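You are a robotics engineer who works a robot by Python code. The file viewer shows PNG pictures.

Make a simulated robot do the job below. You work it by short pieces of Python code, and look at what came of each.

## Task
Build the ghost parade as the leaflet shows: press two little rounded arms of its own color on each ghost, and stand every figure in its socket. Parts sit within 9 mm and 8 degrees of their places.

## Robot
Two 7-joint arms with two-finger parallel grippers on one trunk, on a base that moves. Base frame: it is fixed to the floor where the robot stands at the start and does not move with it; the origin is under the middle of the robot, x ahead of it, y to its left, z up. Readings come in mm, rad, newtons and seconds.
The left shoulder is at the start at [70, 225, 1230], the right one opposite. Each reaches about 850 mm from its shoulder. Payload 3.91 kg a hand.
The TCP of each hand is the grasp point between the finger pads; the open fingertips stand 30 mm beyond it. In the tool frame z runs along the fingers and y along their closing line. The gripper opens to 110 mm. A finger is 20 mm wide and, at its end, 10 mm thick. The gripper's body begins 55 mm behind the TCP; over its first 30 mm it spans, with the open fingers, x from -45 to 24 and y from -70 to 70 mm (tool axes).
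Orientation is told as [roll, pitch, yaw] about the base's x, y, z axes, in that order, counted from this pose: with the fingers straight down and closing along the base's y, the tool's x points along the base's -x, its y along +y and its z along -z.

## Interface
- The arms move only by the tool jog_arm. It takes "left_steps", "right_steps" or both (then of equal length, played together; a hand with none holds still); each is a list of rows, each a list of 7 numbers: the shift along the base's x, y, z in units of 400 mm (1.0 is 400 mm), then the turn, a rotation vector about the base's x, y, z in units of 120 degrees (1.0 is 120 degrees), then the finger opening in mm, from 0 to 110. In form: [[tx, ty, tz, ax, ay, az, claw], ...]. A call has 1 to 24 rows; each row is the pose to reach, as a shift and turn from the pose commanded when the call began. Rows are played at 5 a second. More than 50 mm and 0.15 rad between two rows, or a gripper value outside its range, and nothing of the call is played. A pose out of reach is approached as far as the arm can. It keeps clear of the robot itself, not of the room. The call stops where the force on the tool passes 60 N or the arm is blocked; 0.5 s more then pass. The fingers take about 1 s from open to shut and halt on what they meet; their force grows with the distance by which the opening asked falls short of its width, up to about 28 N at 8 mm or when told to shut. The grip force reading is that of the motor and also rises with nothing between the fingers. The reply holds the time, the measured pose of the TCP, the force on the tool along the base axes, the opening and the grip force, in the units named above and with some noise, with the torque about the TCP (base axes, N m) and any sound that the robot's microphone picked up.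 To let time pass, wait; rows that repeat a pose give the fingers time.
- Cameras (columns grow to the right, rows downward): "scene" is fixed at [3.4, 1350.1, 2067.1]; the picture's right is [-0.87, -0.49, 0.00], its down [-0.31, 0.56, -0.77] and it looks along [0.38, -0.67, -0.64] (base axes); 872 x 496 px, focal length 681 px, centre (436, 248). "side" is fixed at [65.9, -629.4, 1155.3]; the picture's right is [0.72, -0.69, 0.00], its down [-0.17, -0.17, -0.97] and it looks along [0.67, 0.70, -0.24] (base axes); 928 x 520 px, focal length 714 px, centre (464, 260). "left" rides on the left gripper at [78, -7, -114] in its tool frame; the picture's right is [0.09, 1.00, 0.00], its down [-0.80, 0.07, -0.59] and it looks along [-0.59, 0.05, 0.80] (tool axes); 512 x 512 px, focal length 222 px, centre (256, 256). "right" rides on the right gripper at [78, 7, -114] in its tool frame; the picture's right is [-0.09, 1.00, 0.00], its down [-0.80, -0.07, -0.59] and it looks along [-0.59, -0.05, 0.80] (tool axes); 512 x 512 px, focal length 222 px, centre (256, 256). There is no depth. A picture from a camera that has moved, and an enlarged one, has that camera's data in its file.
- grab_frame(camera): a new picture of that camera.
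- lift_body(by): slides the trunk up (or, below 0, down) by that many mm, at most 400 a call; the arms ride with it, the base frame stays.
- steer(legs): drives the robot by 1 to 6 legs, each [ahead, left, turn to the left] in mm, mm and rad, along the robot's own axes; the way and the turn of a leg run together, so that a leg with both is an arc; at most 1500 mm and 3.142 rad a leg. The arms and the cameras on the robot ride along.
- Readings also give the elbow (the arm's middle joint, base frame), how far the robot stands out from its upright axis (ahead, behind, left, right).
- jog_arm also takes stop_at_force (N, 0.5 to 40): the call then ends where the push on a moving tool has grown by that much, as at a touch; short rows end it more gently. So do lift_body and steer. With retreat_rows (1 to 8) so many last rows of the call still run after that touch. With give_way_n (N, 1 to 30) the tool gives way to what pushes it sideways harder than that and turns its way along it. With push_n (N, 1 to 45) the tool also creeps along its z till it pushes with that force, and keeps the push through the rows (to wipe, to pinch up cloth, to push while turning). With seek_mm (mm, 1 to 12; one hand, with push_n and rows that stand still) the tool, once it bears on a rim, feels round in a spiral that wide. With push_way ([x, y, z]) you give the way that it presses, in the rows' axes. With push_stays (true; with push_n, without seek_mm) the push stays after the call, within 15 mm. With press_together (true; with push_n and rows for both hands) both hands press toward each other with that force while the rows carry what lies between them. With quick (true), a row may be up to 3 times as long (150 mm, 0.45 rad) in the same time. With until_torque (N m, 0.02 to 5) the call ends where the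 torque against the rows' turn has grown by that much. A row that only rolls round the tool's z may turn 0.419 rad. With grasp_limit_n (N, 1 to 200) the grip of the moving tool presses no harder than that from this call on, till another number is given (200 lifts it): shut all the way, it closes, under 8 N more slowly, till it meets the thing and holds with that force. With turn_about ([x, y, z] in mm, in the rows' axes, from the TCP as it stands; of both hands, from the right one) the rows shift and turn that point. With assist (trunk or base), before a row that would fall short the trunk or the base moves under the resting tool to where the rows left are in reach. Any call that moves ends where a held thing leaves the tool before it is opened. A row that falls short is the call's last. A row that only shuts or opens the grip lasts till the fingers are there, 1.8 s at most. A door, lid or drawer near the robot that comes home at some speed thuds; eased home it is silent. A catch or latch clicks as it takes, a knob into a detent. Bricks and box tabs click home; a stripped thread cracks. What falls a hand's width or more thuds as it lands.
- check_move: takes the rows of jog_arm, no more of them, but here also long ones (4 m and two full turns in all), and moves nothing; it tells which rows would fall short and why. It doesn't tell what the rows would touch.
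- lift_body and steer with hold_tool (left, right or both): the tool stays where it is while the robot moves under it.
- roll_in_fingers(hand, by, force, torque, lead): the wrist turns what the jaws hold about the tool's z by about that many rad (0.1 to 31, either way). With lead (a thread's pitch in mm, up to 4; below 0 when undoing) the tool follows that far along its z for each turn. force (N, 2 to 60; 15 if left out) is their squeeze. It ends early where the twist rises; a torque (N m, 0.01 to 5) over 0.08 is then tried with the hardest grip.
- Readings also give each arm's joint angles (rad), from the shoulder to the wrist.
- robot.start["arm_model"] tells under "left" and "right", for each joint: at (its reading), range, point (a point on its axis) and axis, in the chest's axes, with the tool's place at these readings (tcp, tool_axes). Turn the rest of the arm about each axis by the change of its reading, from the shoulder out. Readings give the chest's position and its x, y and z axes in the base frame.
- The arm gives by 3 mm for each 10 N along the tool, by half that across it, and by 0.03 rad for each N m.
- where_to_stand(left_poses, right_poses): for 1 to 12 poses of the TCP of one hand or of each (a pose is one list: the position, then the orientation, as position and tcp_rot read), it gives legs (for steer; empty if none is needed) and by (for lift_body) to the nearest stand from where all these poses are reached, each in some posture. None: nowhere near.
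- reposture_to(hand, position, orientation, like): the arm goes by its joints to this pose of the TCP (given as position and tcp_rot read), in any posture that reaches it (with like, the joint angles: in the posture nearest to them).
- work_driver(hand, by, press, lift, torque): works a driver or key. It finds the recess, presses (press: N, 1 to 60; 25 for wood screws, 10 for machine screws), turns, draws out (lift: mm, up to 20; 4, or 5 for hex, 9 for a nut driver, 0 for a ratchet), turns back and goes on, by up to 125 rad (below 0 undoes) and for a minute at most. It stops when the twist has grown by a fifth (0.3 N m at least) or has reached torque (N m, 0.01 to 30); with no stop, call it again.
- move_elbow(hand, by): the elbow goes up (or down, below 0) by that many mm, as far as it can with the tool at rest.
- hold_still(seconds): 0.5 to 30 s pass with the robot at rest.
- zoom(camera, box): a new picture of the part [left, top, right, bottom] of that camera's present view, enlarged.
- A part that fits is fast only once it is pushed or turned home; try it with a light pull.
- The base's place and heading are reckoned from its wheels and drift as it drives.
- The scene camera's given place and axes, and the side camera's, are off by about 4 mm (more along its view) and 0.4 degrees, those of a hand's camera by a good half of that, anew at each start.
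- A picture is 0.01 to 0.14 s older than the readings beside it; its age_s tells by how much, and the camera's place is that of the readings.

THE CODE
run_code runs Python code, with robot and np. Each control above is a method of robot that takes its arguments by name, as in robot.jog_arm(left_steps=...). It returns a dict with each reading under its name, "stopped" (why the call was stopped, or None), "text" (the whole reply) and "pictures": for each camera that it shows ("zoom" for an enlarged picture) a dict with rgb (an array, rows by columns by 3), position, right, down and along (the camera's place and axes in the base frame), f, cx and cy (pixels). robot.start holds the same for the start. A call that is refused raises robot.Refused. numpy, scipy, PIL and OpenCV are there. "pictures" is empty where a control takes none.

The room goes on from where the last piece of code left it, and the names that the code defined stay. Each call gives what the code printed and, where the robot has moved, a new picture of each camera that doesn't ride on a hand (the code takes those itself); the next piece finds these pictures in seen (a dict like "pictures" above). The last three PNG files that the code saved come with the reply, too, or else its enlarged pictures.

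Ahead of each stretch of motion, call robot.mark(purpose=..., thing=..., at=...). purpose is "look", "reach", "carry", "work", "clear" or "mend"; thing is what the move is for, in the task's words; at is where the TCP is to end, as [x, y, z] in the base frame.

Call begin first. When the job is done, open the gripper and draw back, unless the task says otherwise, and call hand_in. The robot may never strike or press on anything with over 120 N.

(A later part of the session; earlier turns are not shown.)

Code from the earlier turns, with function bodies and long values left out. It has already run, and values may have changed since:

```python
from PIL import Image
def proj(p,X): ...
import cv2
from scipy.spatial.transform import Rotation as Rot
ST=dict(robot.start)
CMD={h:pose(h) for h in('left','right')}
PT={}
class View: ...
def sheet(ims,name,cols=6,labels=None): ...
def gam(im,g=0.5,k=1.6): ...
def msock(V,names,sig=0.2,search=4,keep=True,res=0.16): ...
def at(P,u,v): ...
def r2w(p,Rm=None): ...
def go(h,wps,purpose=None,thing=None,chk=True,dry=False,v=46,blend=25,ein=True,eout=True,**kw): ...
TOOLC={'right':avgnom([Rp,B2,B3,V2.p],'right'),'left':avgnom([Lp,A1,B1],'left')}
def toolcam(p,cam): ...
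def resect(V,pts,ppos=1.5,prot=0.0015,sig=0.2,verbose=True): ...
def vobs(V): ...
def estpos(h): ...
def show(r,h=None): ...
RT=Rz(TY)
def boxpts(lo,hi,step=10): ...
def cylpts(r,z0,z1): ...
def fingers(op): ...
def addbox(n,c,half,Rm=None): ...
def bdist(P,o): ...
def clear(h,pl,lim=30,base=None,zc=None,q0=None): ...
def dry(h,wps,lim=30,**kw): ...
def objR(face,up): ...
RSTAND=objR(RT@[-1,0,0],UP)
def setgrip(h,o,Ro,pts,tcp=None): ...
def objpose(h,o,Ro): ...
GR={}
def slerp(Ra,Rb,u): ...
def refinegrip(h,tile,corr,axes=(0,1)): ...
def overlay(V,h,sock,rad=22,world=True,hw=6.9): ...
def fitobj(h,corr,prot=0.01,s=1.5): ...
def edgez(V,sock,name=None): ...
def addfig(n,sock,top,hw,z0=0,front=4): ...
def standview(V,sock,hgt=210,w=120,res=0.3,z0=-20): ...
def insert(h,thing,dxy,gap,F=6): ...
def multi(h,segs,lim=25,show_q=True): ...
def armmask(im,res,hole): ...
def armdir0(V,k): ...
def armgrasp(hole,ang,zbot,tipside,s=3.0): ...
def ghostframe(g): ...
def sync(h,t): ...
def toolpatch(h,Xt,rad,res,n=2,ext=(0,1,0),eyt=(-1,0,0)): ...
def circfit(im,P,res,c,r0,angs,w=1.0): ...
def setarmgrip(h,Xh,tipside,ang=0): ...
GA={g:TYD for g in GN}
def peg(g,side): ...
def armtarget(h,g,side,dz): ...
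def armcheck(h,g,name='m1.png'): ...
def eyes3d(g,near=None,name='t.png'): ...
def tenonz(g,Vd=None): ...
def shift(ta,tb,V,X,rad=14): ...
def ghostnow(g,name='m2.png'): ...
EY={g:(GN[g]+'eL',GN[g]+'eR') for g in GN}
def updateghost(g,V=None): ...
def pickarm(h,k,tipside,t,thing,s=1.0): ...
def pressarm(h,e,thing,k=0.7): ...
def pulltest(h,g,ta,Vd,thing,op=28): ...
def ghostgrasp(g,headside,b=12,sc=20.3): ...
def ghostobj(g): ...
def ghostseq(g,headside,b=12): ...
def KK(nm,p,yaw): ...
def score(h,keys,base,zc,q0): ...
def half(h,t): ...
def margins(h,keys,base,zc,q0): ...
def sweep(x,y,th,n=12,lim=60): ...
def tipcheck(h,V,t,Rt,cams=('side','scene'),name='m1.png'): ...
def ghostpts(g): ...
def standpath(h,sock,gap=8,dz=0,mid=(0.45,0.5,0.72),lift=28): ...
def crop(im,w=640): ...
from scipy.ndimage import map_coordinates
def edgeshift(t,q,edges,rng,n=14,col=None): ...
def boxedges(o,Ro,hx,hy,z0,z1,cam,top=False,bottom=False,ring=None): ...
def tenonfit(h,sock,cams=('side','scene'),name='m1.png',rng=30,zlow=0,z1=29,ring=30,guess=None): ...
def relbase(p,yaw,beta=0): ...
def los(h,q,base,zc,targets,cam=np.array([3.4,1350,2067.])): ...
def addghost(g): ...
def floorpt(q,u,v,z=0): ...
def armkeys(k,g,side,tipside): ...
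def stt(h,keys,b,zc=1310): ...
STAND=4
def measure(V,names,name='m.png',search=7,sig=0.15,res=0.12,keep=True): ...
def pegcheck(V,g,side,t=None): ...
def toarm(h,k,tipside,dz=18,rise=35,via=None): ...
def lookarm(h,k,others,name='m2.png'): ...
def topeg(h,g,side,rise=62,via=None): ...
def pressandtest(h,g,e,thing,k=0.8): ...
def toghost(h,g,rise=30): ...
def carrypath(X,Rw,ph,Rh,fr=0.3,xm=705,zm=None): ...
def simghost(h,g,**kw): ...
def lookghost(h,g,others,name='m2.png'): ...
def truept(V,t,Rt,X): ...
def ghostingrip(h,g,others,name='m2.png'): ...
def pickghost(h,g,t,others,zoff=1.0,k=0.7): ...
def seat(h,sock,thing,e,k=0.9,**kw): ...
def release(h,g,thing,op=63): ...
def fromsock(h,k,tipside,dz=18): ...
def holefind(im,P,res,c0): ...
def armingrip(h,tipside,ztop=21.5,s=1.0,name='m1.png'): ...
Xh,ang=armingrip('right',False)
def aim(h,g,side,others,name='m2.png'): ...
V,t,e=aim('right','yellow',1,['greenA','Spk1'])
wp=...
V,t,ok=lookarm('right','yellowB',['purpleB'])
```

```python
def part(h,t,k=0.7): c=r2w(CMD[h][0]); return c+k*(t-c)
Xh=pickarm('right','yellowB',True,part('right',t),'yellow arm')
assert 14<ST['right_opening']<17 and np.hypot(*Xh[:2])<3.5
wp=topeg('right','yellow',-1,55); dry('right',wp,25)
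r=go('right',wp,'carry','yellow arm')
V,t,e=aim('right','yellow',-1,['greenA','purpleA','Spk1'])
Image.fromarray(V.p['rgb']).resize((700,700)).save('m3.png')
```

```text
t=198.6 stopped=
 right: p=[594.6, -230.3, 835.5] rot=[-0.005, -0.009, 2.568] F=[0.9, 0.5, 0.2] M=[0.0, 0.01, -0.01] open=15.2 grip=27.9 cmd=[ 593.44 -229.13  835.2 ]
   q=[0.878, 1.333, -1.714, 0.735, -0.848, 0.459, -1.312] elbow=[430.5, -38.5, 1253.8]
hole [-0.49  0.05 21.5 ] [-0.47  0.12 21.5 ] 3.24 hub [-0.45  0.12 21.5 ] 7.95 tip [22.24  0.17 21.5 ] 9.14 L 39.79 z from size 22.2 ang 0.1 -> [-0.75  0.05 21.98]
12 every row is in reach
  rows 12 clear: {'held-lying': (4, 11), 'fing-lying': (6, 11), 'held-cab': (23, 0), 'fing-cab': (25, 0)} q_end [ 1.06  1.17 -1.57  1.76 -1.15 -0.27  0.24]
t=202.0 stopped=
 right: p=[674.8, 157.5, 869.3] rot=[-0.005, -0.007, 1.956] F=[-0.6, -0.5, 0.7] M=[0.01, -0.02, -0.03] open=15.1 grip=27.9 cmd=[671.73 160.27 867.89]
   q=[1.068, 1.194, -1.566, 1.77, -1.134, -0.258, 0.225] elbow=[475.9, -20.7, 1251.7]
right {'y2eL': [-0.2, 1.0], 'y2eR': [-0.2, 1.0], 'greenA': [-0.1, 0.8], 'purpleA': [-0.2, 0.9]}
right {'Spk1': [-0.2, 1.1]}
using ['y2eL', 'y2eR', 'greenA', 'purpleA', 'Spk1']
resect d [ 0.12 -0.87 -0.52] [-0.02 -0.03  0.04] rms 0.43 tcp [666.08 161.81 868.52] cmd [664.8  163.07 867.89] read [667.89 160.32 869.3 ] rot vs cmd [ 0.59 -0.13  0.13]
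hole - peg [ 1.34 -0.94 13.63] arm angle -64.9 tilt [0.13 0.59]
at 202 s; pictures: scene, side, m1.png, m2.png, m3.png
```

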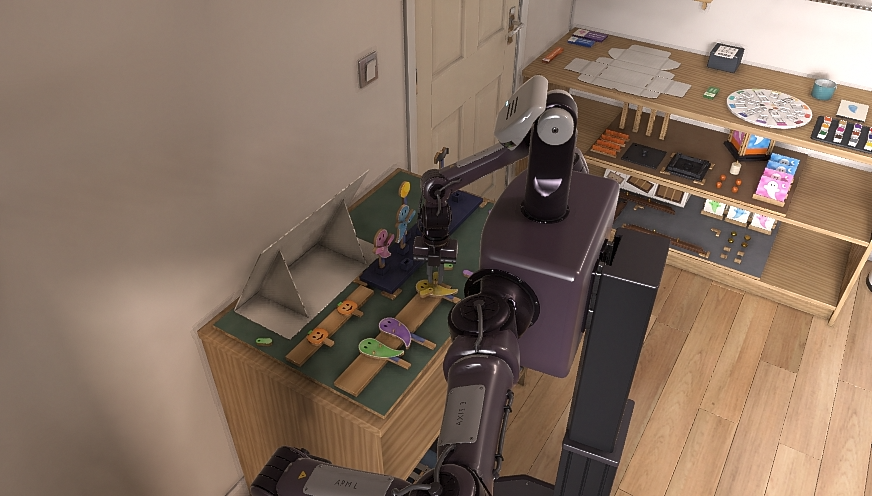

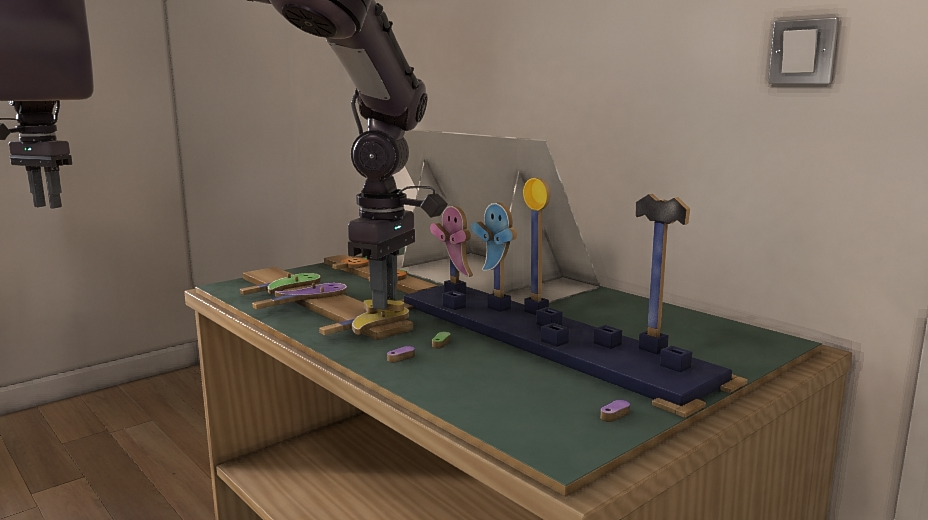

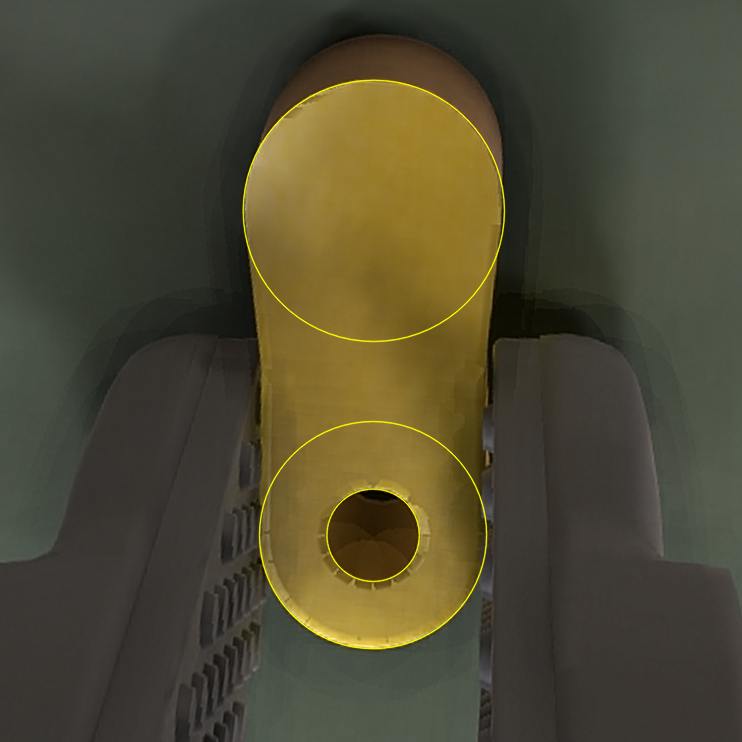

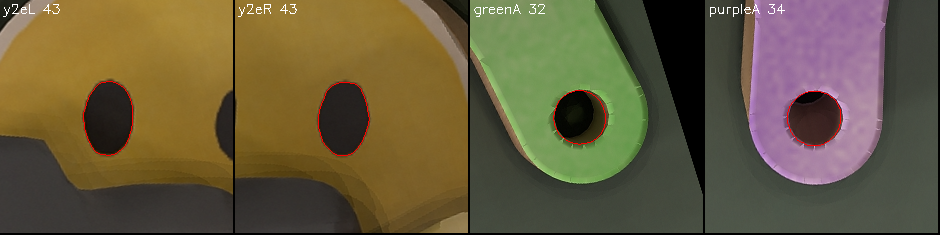

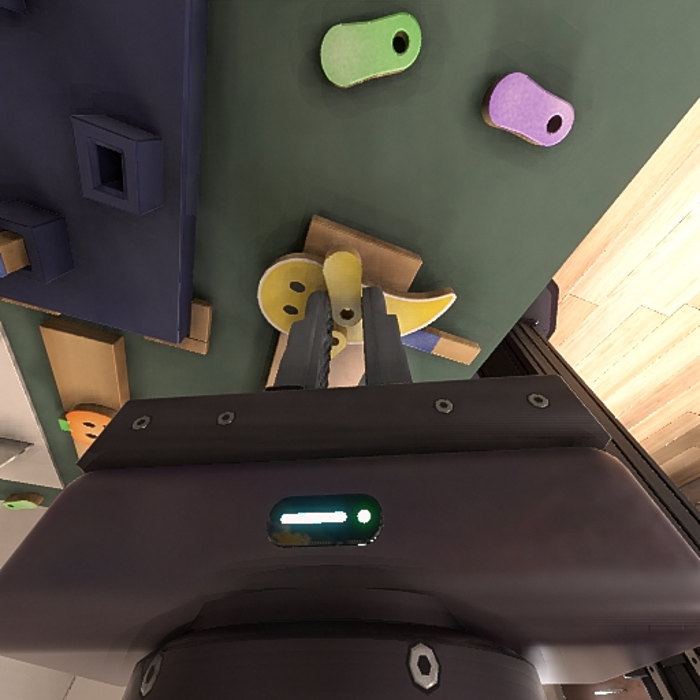

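```python
ok=pressandtest('right','yellow',e,'yellow arm'); print(ok)
def syncrot(h,n=6):
    Rs=[]
    for i in range(n):
        p=robot.grab_frame(camera=h)['pictures'][h]; q=TOOLC[h][1]; Rs.append(np.array([p['right'],p['down'],p['along']]).T@q.T)
    Rm=Rot.from_matrix(np.array(Rs)).mean().as_matrix(); d=Rot.from_matrix(Rm@CMD[h][1].T).as_rotvec(); print('rot read - cmd',np.degrees(d)); return Rm,d
if ok:
    Rm,d=syncrot('right'); simghost('right','yellow',xm=690)
```

```text
t=204.2 stopped=
 right: p=[673.6, 160.1, 855.4] rot=[-0.006, -0.005, 1.956] F=[-1.2, -0.7, 11.0] M=[-0.02, 0.05, -0.01] open=15.1 grip=28.3 cmd=[670.65 161.03 849.26]
   q=[1.042, 1.173, -1.574, 1.74, -1.098, -0.272, 0.209] elbow=[479.9, -17.3, 1249.2]
  EXTRA: ['heard: snap']
went down 13.4 of 13.6
pull: tenon moved (right, up) [0.3 1.9] F [0.4, 0.8, -0.4]
set down F [-0.2, 0.4, -0.3]
True
rot read - cmd [ 0.45 -0.02  0.24]
  rows 18 clear: {'fing-lying': (-15, 17), 'fing-cab': (11, 17)} q_end [ 1.04  0.89 -1.45  1.31 -1.37 -0.13  2.12]
  rows 15 clear: {'held-Syellow': (-7, 14), 'held-plate': (0, 14), 'held-bluearms': (1, 13), 'fing-lying': (4, 0), 'held-bluebody': (4, 14), 'held-lying': (5, 0), 'held-moonstick': (18, 13), 'held-moonhead': (18, 13), 'fing-moonhead': (19, 13), 'held-Smoon': (19, 14), 'held-cab': (19, 14), 'fing-moonstick': (25, 14), 'held-bluehead': (26, 14), 'fing-bluearms': (26, 14), 'fing-bluebody': (30, 14)} q_end [ 0.78  1.4  -1.88  1.49  0.89 -0.24  1.57]
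[701. 175. 868.] tenon [571. 182. 841.] [ 1.07  0.92 -1.44  1.37 -1.42 -0.13  2.15] 0.0
[696. 124. 921.] tenon [575. 130. 868.] [ 1.07  1.23 -1.37  1.7  -1.31 -0.2   2.14] 0.0
[693.  67. 952.] tenon [591.  72. 868.] [ 1.    1.55 -1.36  1.91 -0.98 -0.25  2.01] 0.0
[700.  34. 969.] tenon [624.  38. 860.] [ 0.93  1.75 -1.45  2.01 -0.53 -0.29  1.85] 0.0
[710.  10. 982.] tenon [666.  12. 857.] [ 0.87  1.84 -1.6   2.02 -0.02 -0.29  1.67] 0.0
[722. -14. 994.] tenon [714. -14. 861.] [ 0.83  1.79 -1.77  1.93  0.47 -0.23  1.54] 0.0
[779. -22. 988.] tenon [805. -23. 858.] [ 0.82  1.53 -1.85  1.65  0.83 -0.23  1.53] 0.0
[788. -22. 951.] tenon [815. -23. 821.] [ 0.78  1.4  -1.88  1.49  0.89 -0.24  1.57] 0.0
every row is in reach
at 207 s; pictures: scene, side, m1.png
```

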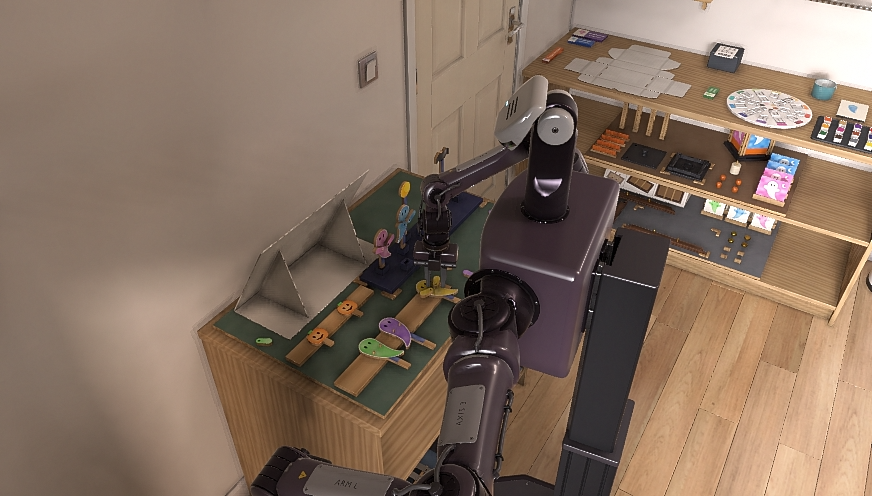

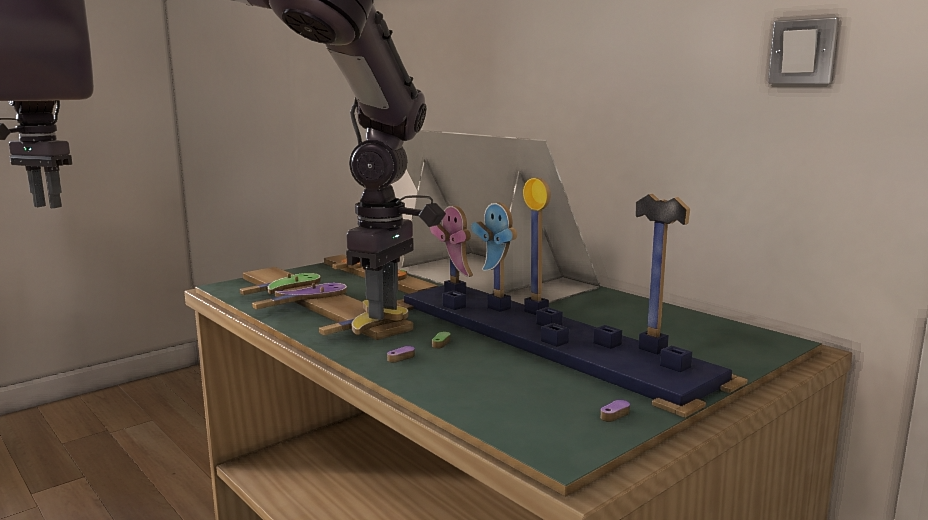

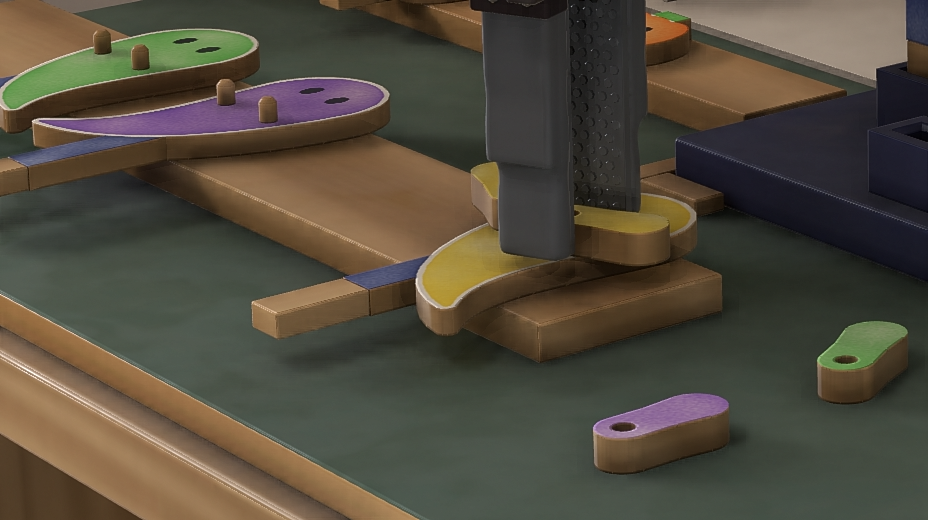

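```python
CMD['right']=(CMD['right'][0],Rot.from_rotvec(d*[1,1,0.5]).as_matrix()@CMD['right'][1])
wp=toghost('right','yellow'); r=go('right',wp,'reach','yellow ghost')
V,t,Rt=lookghost('right','yellow',['purple','purpleA','greenA'])
pg,Rg=ghostgrasp('yellow',False); print('target',pg-Rg[:,2]*24)
```

```text
t=210.4 stopped=
 right: p=[714.0, 170.3, 870.1] rot=[-0.002, 0.213, -0.055] F=[-0.8, -0.6, -0.4] M=[0.03, 0.03, -0.02] open=66.0 grip=0.1 cmd=[713.4  172.14 868.84]
   q=[1.361, 0.904, -1.885, 1.421, -1.243, 0.072, 2.241] elbow=[553.5, 36.3, 1265.9]
right {'pueL': [2.1, 2.6], 'pueR': [2.0, 2.4], 'purpleA': [0.6, -0.3], 'greenA': [1.4, -0.5], 'y2eL': [1.1, 1.5], 'y2eR': [1.1, 1.4]}
resect d [-0.88 -1.83  1.22] [ 0.01  0.02 -0.07] rms 0.14 tcp [706.71 174.12 869.84] cmd [706.41 175.17 868.84] read [707.02 173.34 870.1 ] rot vs cmd [-0.09  0.12  0.05]
yellow moved [-0.62  0.83 -0.  ] eyes angle -2.41 stick angle -2.6 width 14.1
target [705.79 176.07 868.84]
at 210 s; pictures: scene, side, m2.png, m1.png
```

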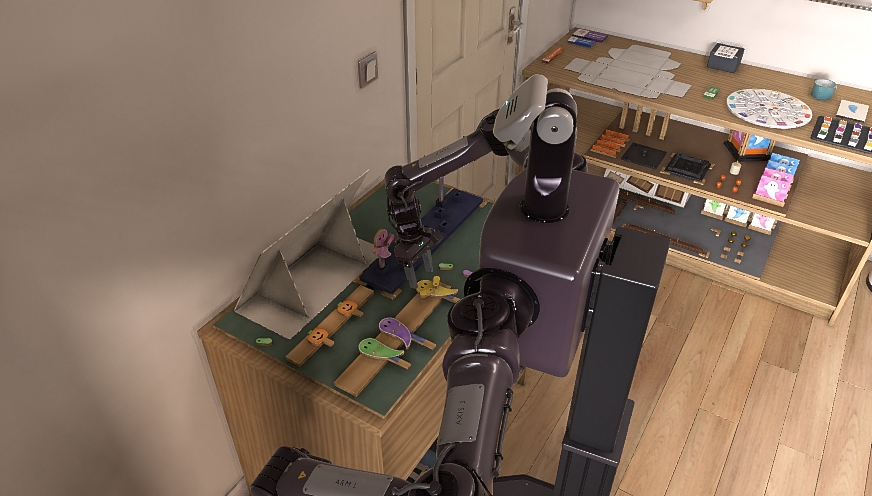

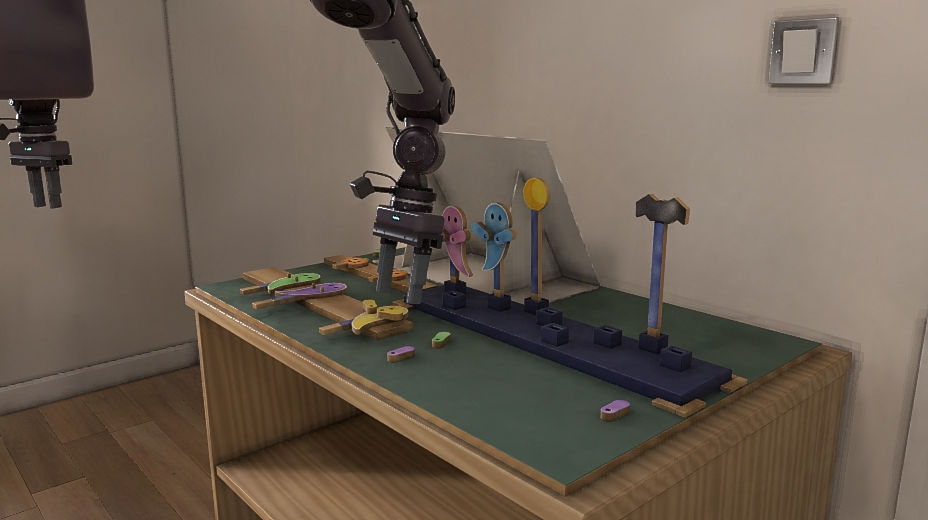

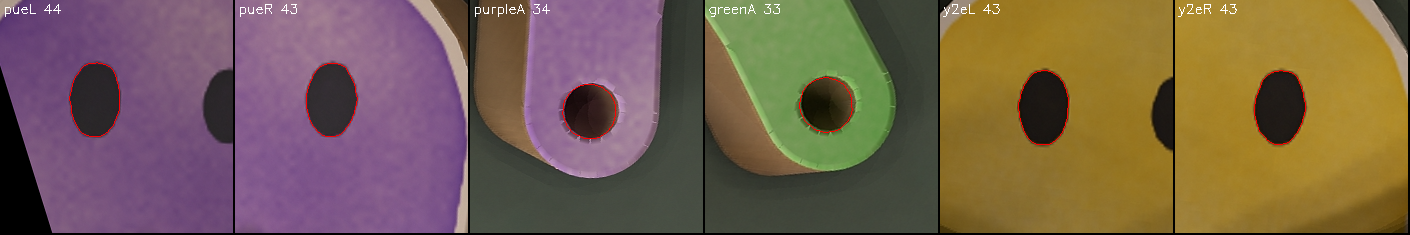

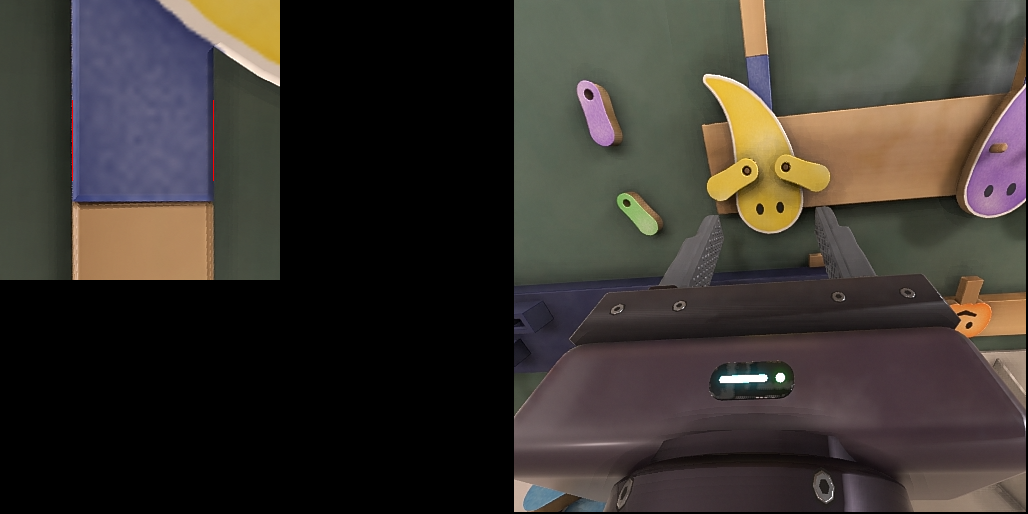

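```python
V=pickghost('right','yellow',t,['purpleA','greenA','purple'])
if V is not None:
    X,Rw=r2w(*CMD['right']); ph,Rh=objpose('right',PT['Syellow']+[0,0,9],RSTAND)
    wp=carrypath(X,Rw,ph,Rh,xm=690); dry('right',wp,20)
```

```text
err [ 0.3  -1.05  2.  ]
t=212.0 stopped=
 right: p=[710.6, 171.7, 845.3] rot=[-0.004, 0.214, -0.053] F=[-0.1, 0.6, 0.4] M=[0.01, 0.0, 0.0] open=63.0 grip=0.1 cmd=[707.9  174.02 844.16]
   q=[1.306, 0.876, -1.89, 1.377, -1.196, 0.059, 2.232] elbow=[553.2, 41.2, 1253.8]
right {'purpleA': [0.7, -0.2], 'greenA': [1.3, -0.2], 'pueR': [1.3, 2.4], 'y3eL': [1.3, 0.8], 'y3eR': [1.4, 0.7]}
resect d [-0.93 -1.32  0.97] [ 0.01 -0.04  0.04] rms 0.08 tcp [702.03 175.83 844.72] cmd [700.9  177.02 844.16] read [703.61 174.72 845.3 ] rot vs cmd [-0.16  0.31 -0.18]
yellow moved [-0.02 -0.08 -0.  ] eyes angle -2.4 stick angle -2.56 width 14.0
left to go [-1.24  0.38 -0.36]
t=213.3 stopped=
 right: p=[709.4, 172.5, 845.2] rot=[-0.004, 0.212, -0.054] F=[0.4, -0.9, 0.8] M=[0.03, 0.0, 0.01] open=50.4 grip=28.0 cmd=[707.9  174.32 844.16]
   q=[1.306, 0.876, -1.888, 1.379, -1.194, 0.058, 2.232] elbow=[553.2, 41.2, 1253.8]
right {'purpleA': [1.0, -0.1], 'greenA': [1.0, -0.1], 'pueR': [1.3, 0.1], 'y4eL': [1.3, 0.5], 'y4eR': [1.4, 0.5]}
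resect d [-0.05 -1.04 -0.35] [ 0.01 -0.   -0.04] rms 0.12 tcp [702.19 176.49 844.62] cmd [700.9  177.32 844.16] read [702.41 175.51 845.2 ] rot vs cmd [-0.06  0.17 -0.19]
yellow moved [ 0.18  0.62 -0.  ] eyes angle -2.16 stick angle -2.27 width 13.9
(array([123.08,  -0.79,  52.83]), array([[ 0.21, -0.01, -0.98],
       [-0.  , -1.  ,  0.01],
       [-0.98, -0.  , -0.21]]))
15 every row is in reach
  rows 15 clear: {'held-bluearms': (1, 14), 'fing-lying': (2, 0), 'held-lying': (3, 0), 'held-bluebody': (5, 14), 'held-Syellow': (9, 14), 'fing-moonhead': (16, 14), 'held-moonstick': (18, 14), 'held-moonhead': (18, 14), 'fing-moonstick': (19, 14)} q_end [ 1.35  1.46 -2.44  1.59  0.88 -0.27  1.6 ]
at 213 s; pictures: scene, side, m2.png, m1.png
```

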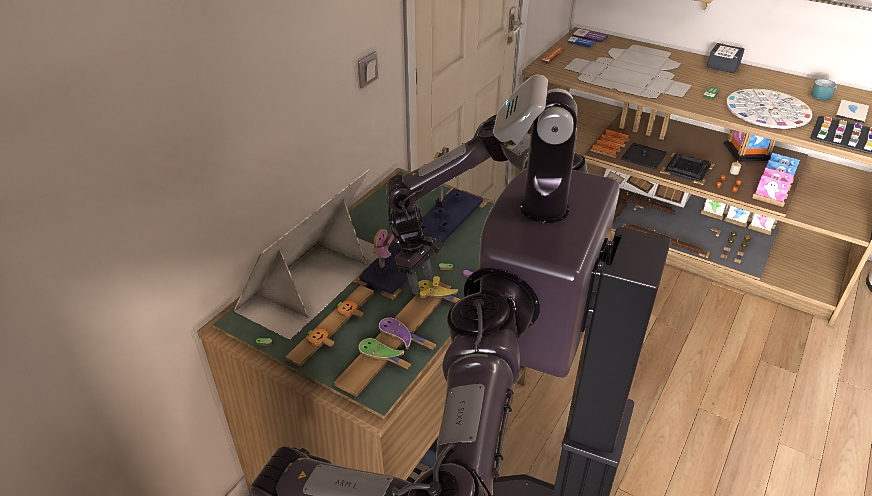

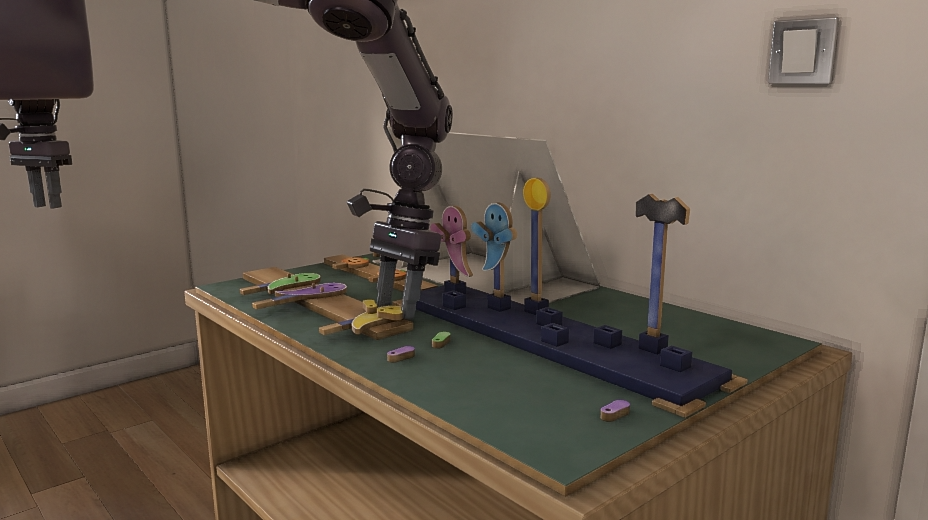

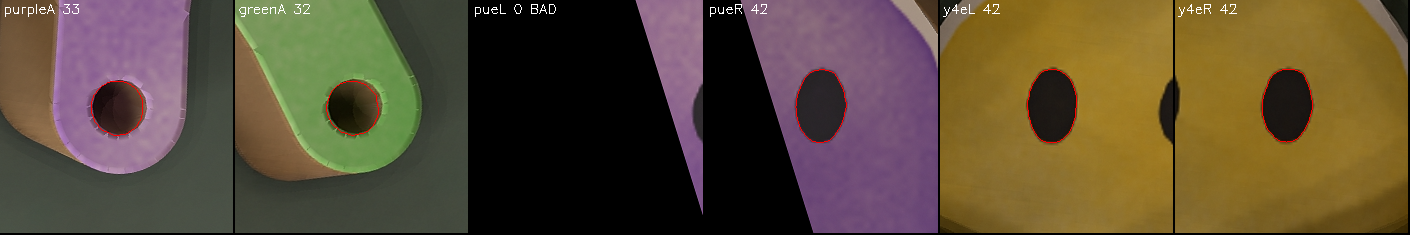

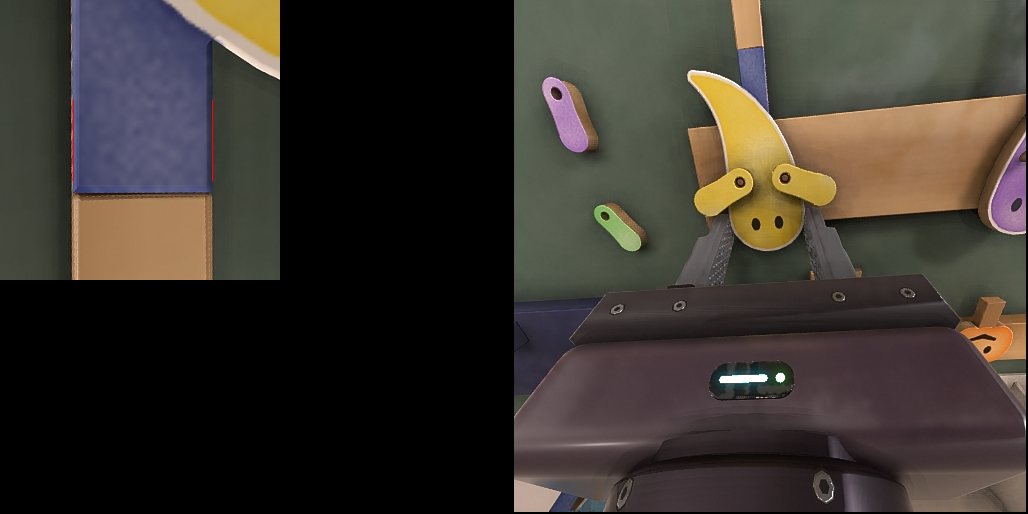

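```python
def carrypath(X,Rw,ph,Rh,fr=0.3,xm=705,zm=None,pm=None):
    pm=np.array([xm,ph[1]+(X[1]-ph[1])*0.42,zm or ph[2]-25]) if pm is None else pm
    return [(X+[0,0,48],Rw,0,20),(pm,slerp(Rw,Rh,fr),0,70),(ph+[-72,0,16],slerp(Rw,Rh,0.85),0,30),(ph+[-14,-1,12],Rh,0,12),(ph,Rh,0)]
wp=carrypath(X,Rw,ph,Rh,xm=690); dry('right',wp,20)
r=go('right',wp,'carry','yellow ghost')
e=tenonfit('right','Syellow')
Image.fromarray(View('right',STAND).p['rgb']).save('m2.png')
```

```text
15 every row is in reach
  rows 15 clear: {'held-bluearms': (1, 14), 'fing-lying': (2, 0), 'held-lying': (3, 0), 'held-bluebody': (5, 14), 'held-Syellow': (9, 14), 'fing-moonhead': (16, 14), 'held-moonstick': (18, 14), 'held-moonhead': (18, 14), 'fing-moonstick': (19, 14)} q_end [ 1.37  1.46 -2.46  1.59  0.88 -0.27  1.6 ]
t=216.8 stopped=
 right: p=[796.5, -25.6, 982.5] rot=[0.035, -1.356, -0.086] F=[0.4, 0.8, 0.2] M=[0.0, 0.03, 0.0] open=50.4 grip=27.9 cmd=[794.92 -25.98 981.46]
   q=[1.15, 1.494, -2.199, 1.609, 0.843, -0.244, 1.564] elbow=[397.3, -53.2, 1285.8]
side tenon [ 3.   -3.25] socket [-0.75  0.  ]
scene tenon [-1.   -2.25] socket [ 0.75 -3.25]
shift [1.31 0.15 0.27] res px [-0.7  0.8 -0.7 -2.1] tenon end - socket [2.79 0.55 9.98]
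at 217 s; pictures: scene, side, m1.png, m2.png
```

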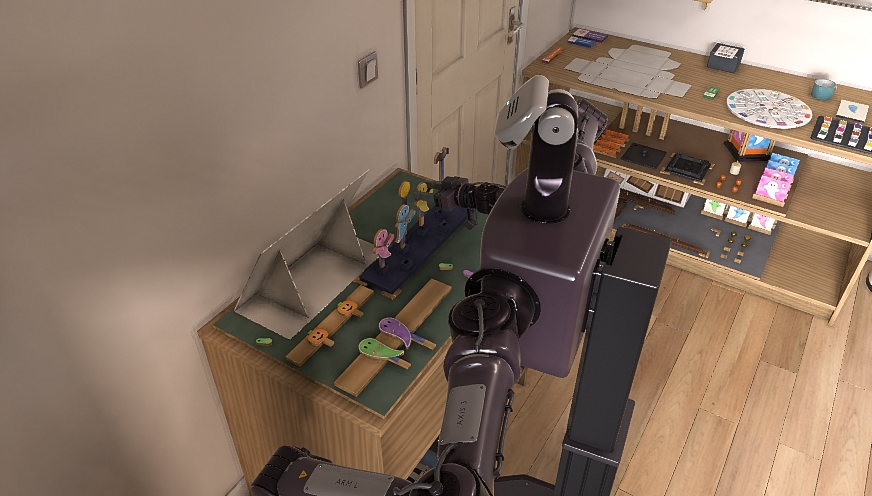

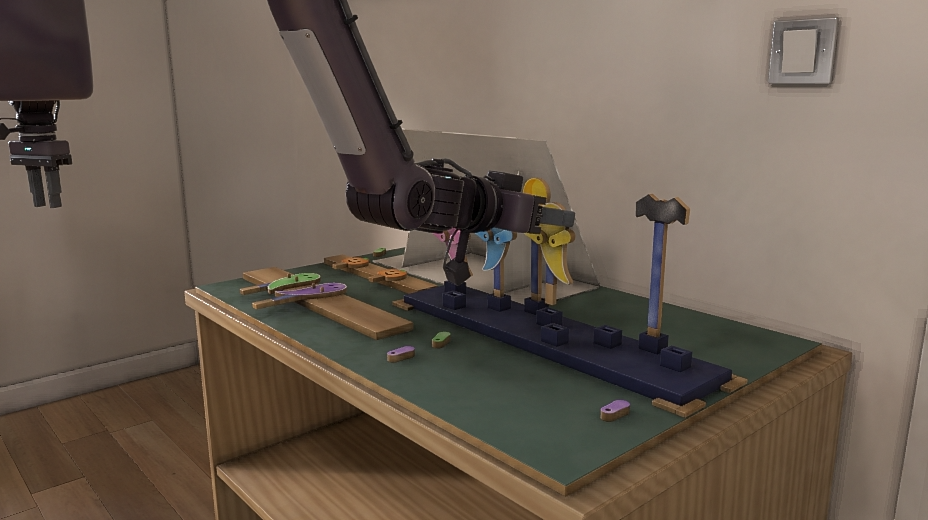

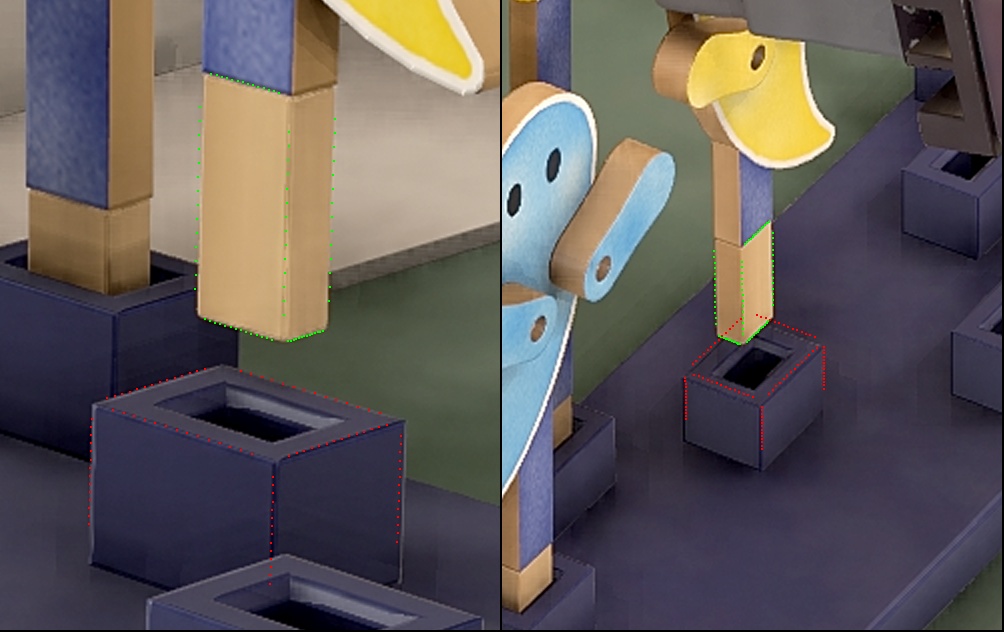

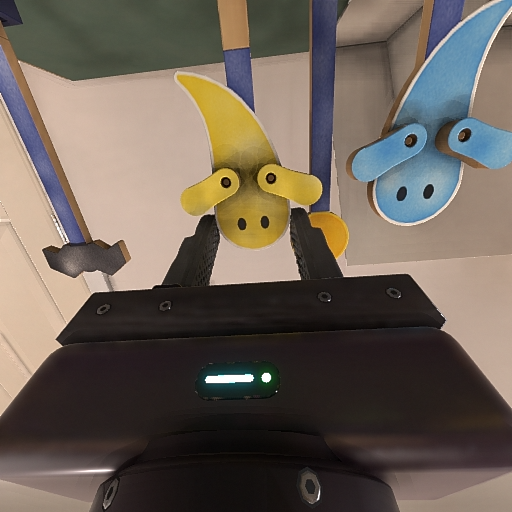

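```python
def tenonfit(h,sock,cams=('side','scene'),name='m1.png',rng=30,zlow=0,z1=29,ring=30,guess=None):
    X,Rw=guess or r2w(estpos(h),CMD[h][1]); a,Ra=GR[h]; o=X+Rw@a; Ro=Rw@Ra; A=[];b=[];ims=[]
    for cam in cams:
        V=View(cam,0,1); t=V.tile(PT[sock]+[0,0,10],30,3); q=V.tcal(t)
        s1,U1=edgeshift(t,q,boxedges(o,Ro,4,6.9,zlow,z1,q['position'],bottom=zlow==0,ring=ring),rng)
        s2,U2=edgeshift(t,q,boxedges(PT[sock],RT,11.15,14.25,-17,0,q['position'],top=True),1.25 if cam=='scene' else 2.5)
        J=np.array([(proj(q,o+e)-proj(q,o)) for e in np.eye(3)]).T; A.append(J); b.append(s1-s2)
        im=cv2.resize(gam(t['rgb'],0.6,1.35),None,fx=2,fy=2,interpolation=cv2.INTER_CUBIC)
        for U,s,c in((U1,s1,(0,255,0)),(U2,s2,(255,0,0))):
            for uv in np.vstack(U)+s: im[int(uv[1]*2-.5):int(uv[1]*2-.5)+2,int(uv[0]*2-.5):int(uv[0]*2-.5)+2]=c
        u=(proj(q,PT[sock]+[0,0,10])*2).astype(int); ims.append(im[max(0,u[1]-330):u[1]+300,max(0,u[0]-250):u[0]+250]); print(cam,'tenon',s1,'socket',s2)
    A=np.vstack(A); b=np.concatenate(b)
    d=np.linalg.lstsq(np.vstack([A,np.eye(3)*0.15]),np.r_[b,0,0,0],rcond=None)[0]; e=o+d-PT[sock]
    print('shift',d,'res px',(A@d-b).round(1),'tenon end - socket',e); sheet(ims,name,2); return e
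e=tenonfit('right','Syellow')
z=seat('right','Syellow','yellow ghost',e,rng=16)
```

```text
side tenon [ 3.   -3.25] socket [-0.75  0.25]
scene tenon [-1.   -2.25] socket [ 0.75 -0.5 ]
shift [ 1.12 -0.18  0.64] res px [-0.1  0.1 -0.  -0.2] tenon end - socket [ 2.59  0.22 10.34]
side tenon [ 0.5 -1.5] socket [-0.75  0.  ]
scene tenon [-0.25 -1.  ] socket [0.75 1.  ]
shift [ 0.42 -0.11  0.39] res px [ 0.3 -0.4  0.4  1. ] tenon end - socket [-0.19 -0.73  3.17]
t=221.1 stopped=stopped in row 12 (right hand): the force on the tool changed by as much as was asked; the commanded pose now 
 right: p=[793.5, -27.6, 951.1] rot=[0.044, -1.365, -0.099] F=[-0.2, 0.7, 1.4] M=[0.01, -0.06, 0.0] open=50.4 grip=27.8 cmd=[792.74 -25.6  951.32]
   q=[0.955, 1.391, -2.103, 1.489, 0.941, -0.26, 1.606] elbow=[416.2, -46.5, 1265.2]
depth 19.6
paint edge 9.85
at 221 s; pictures: scene, side, m1.png, m2.png
```

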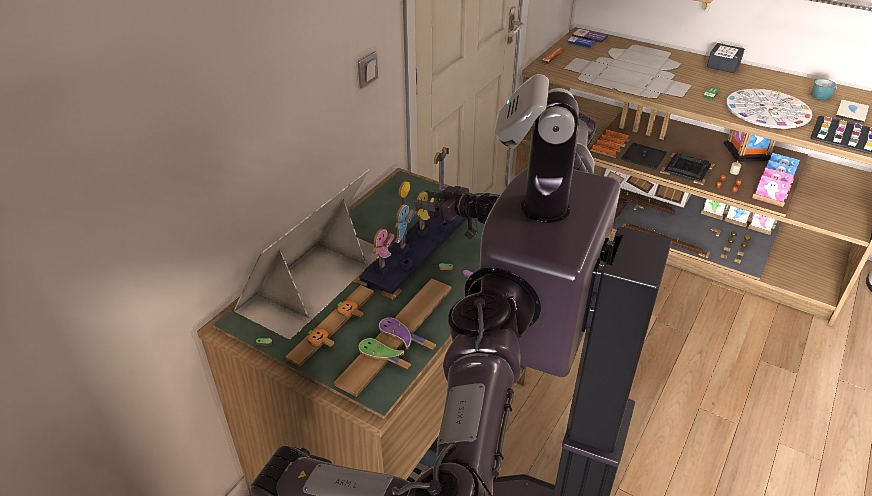

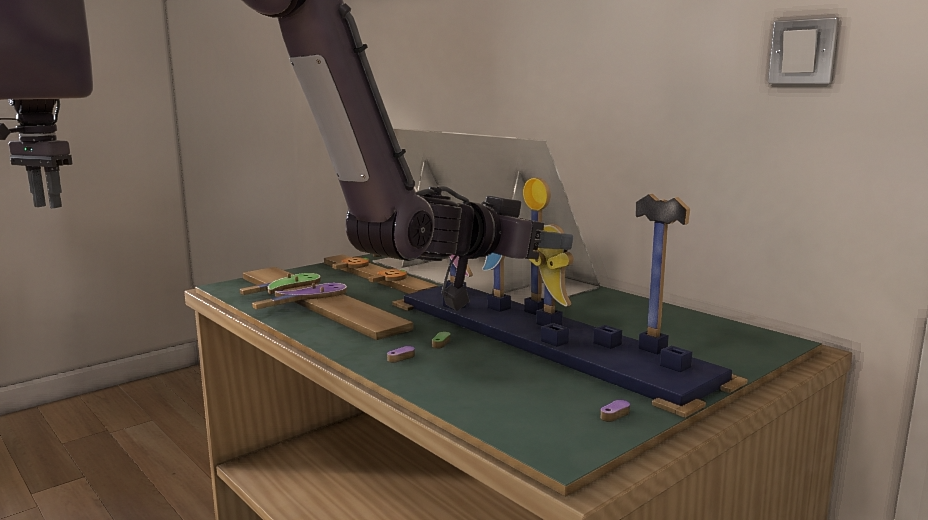

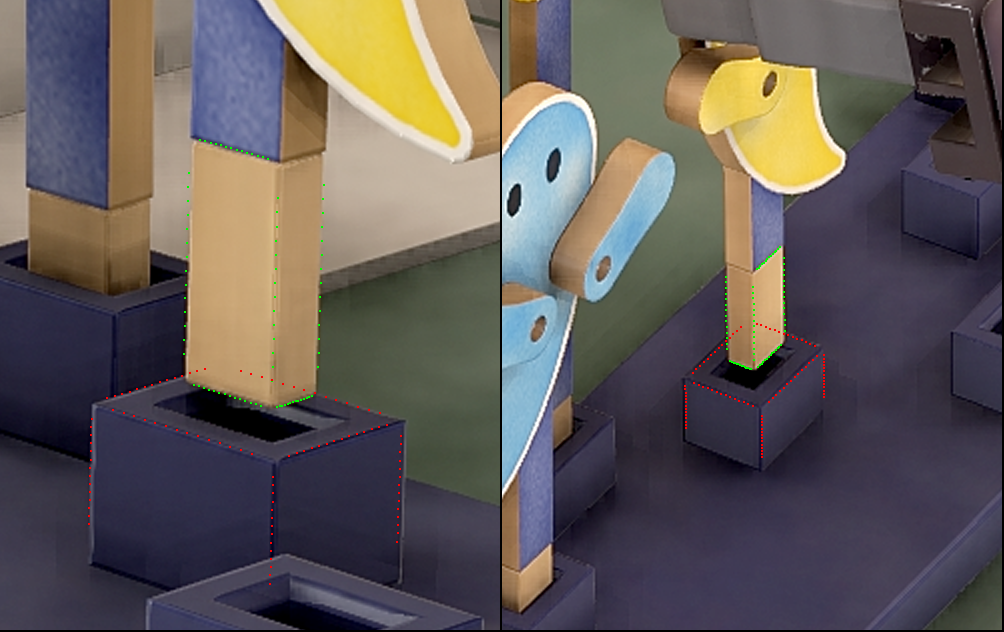

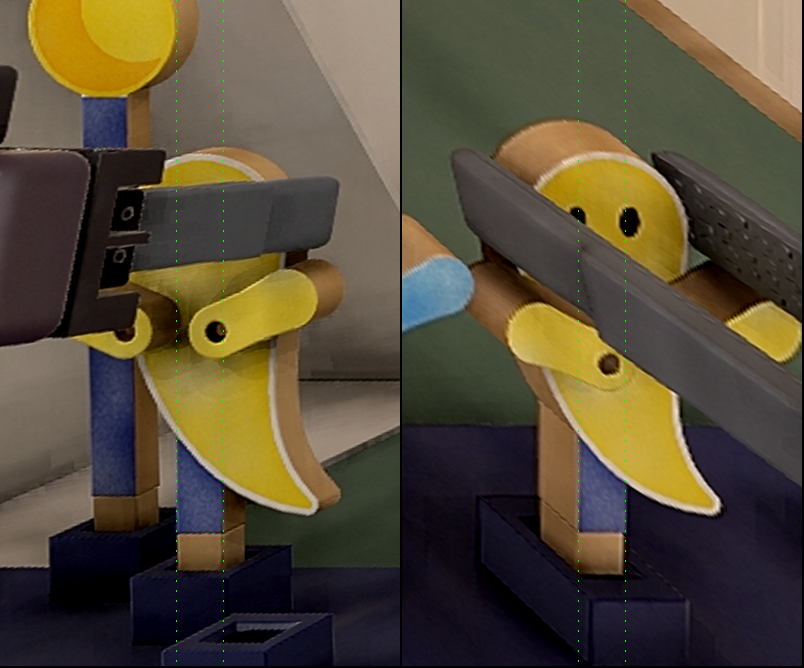

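```python
release('right','yellow','yellow ghost')
wp=fromsock('right','purpleA',False); pl=dry('right',wp,25)
r=go('right',wp,'reach','purple arm')
V,t,ok=lookarm('right','purpleA',['greenA'])
Vs=View('scene',0,1); o=measure(Vs,list(EY['purple']),'t.png',7,keep=False)
Vd=View('side',0,1); print(edgez(Vd,'Syellow')); sheet([standview(Vd,'Syellow',180),standview(Vs,'Syellow',180)],'t.png',2)
```

```text
14 every row is in reach
  rows 14 clear: {'fing-bluearms': (11, 0), 'fing-yellowarms': (11, 0), 'fing-yellowhead': (13, 0), 'fing-cab': (21, 13), 'fing-bluebody': (22, 0)} q_end [ 1.06  1.47 -1.73  1.81 -0.94 -0.2   2.  ]
t=225.3 stopped=
 right: p=[608.6, 57.2, 851.9] rot=[-0.001, 0.003, -0.054] F=[0.5, 0.2, 0.3] M=[0.0, 0.03, 0.0] open=32.9 grip=0.1 cmd=[608.7   59.07 853.2 ]
   q=[0.963, 1.478, -1.627, 1.813, -0.935, -0.199, 1.993] elbow=[402.6, -52.8, 1288.0]
right {'purpleA': [0.5, -0.4]}
using ['purpleA']
resect d [ 0.35 -0.49 -0.08] [0. 0. 0.] rms 0.03 tcp [601.78  61.18 852.64] cmd [602.34  61.51 853.2 ] read [602.26  59.64 851.9 ] rot vs cmd [ 0.04  0.09 -0.15]
direction -4.9 mapped -2.6611479178511037
scene {'pueL': [0.1, 0.1], 'pueR': [0.0, 0.1]}
9.75
at 225 s; pictures: scene, side, m2.png, m1.png, t.png
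```

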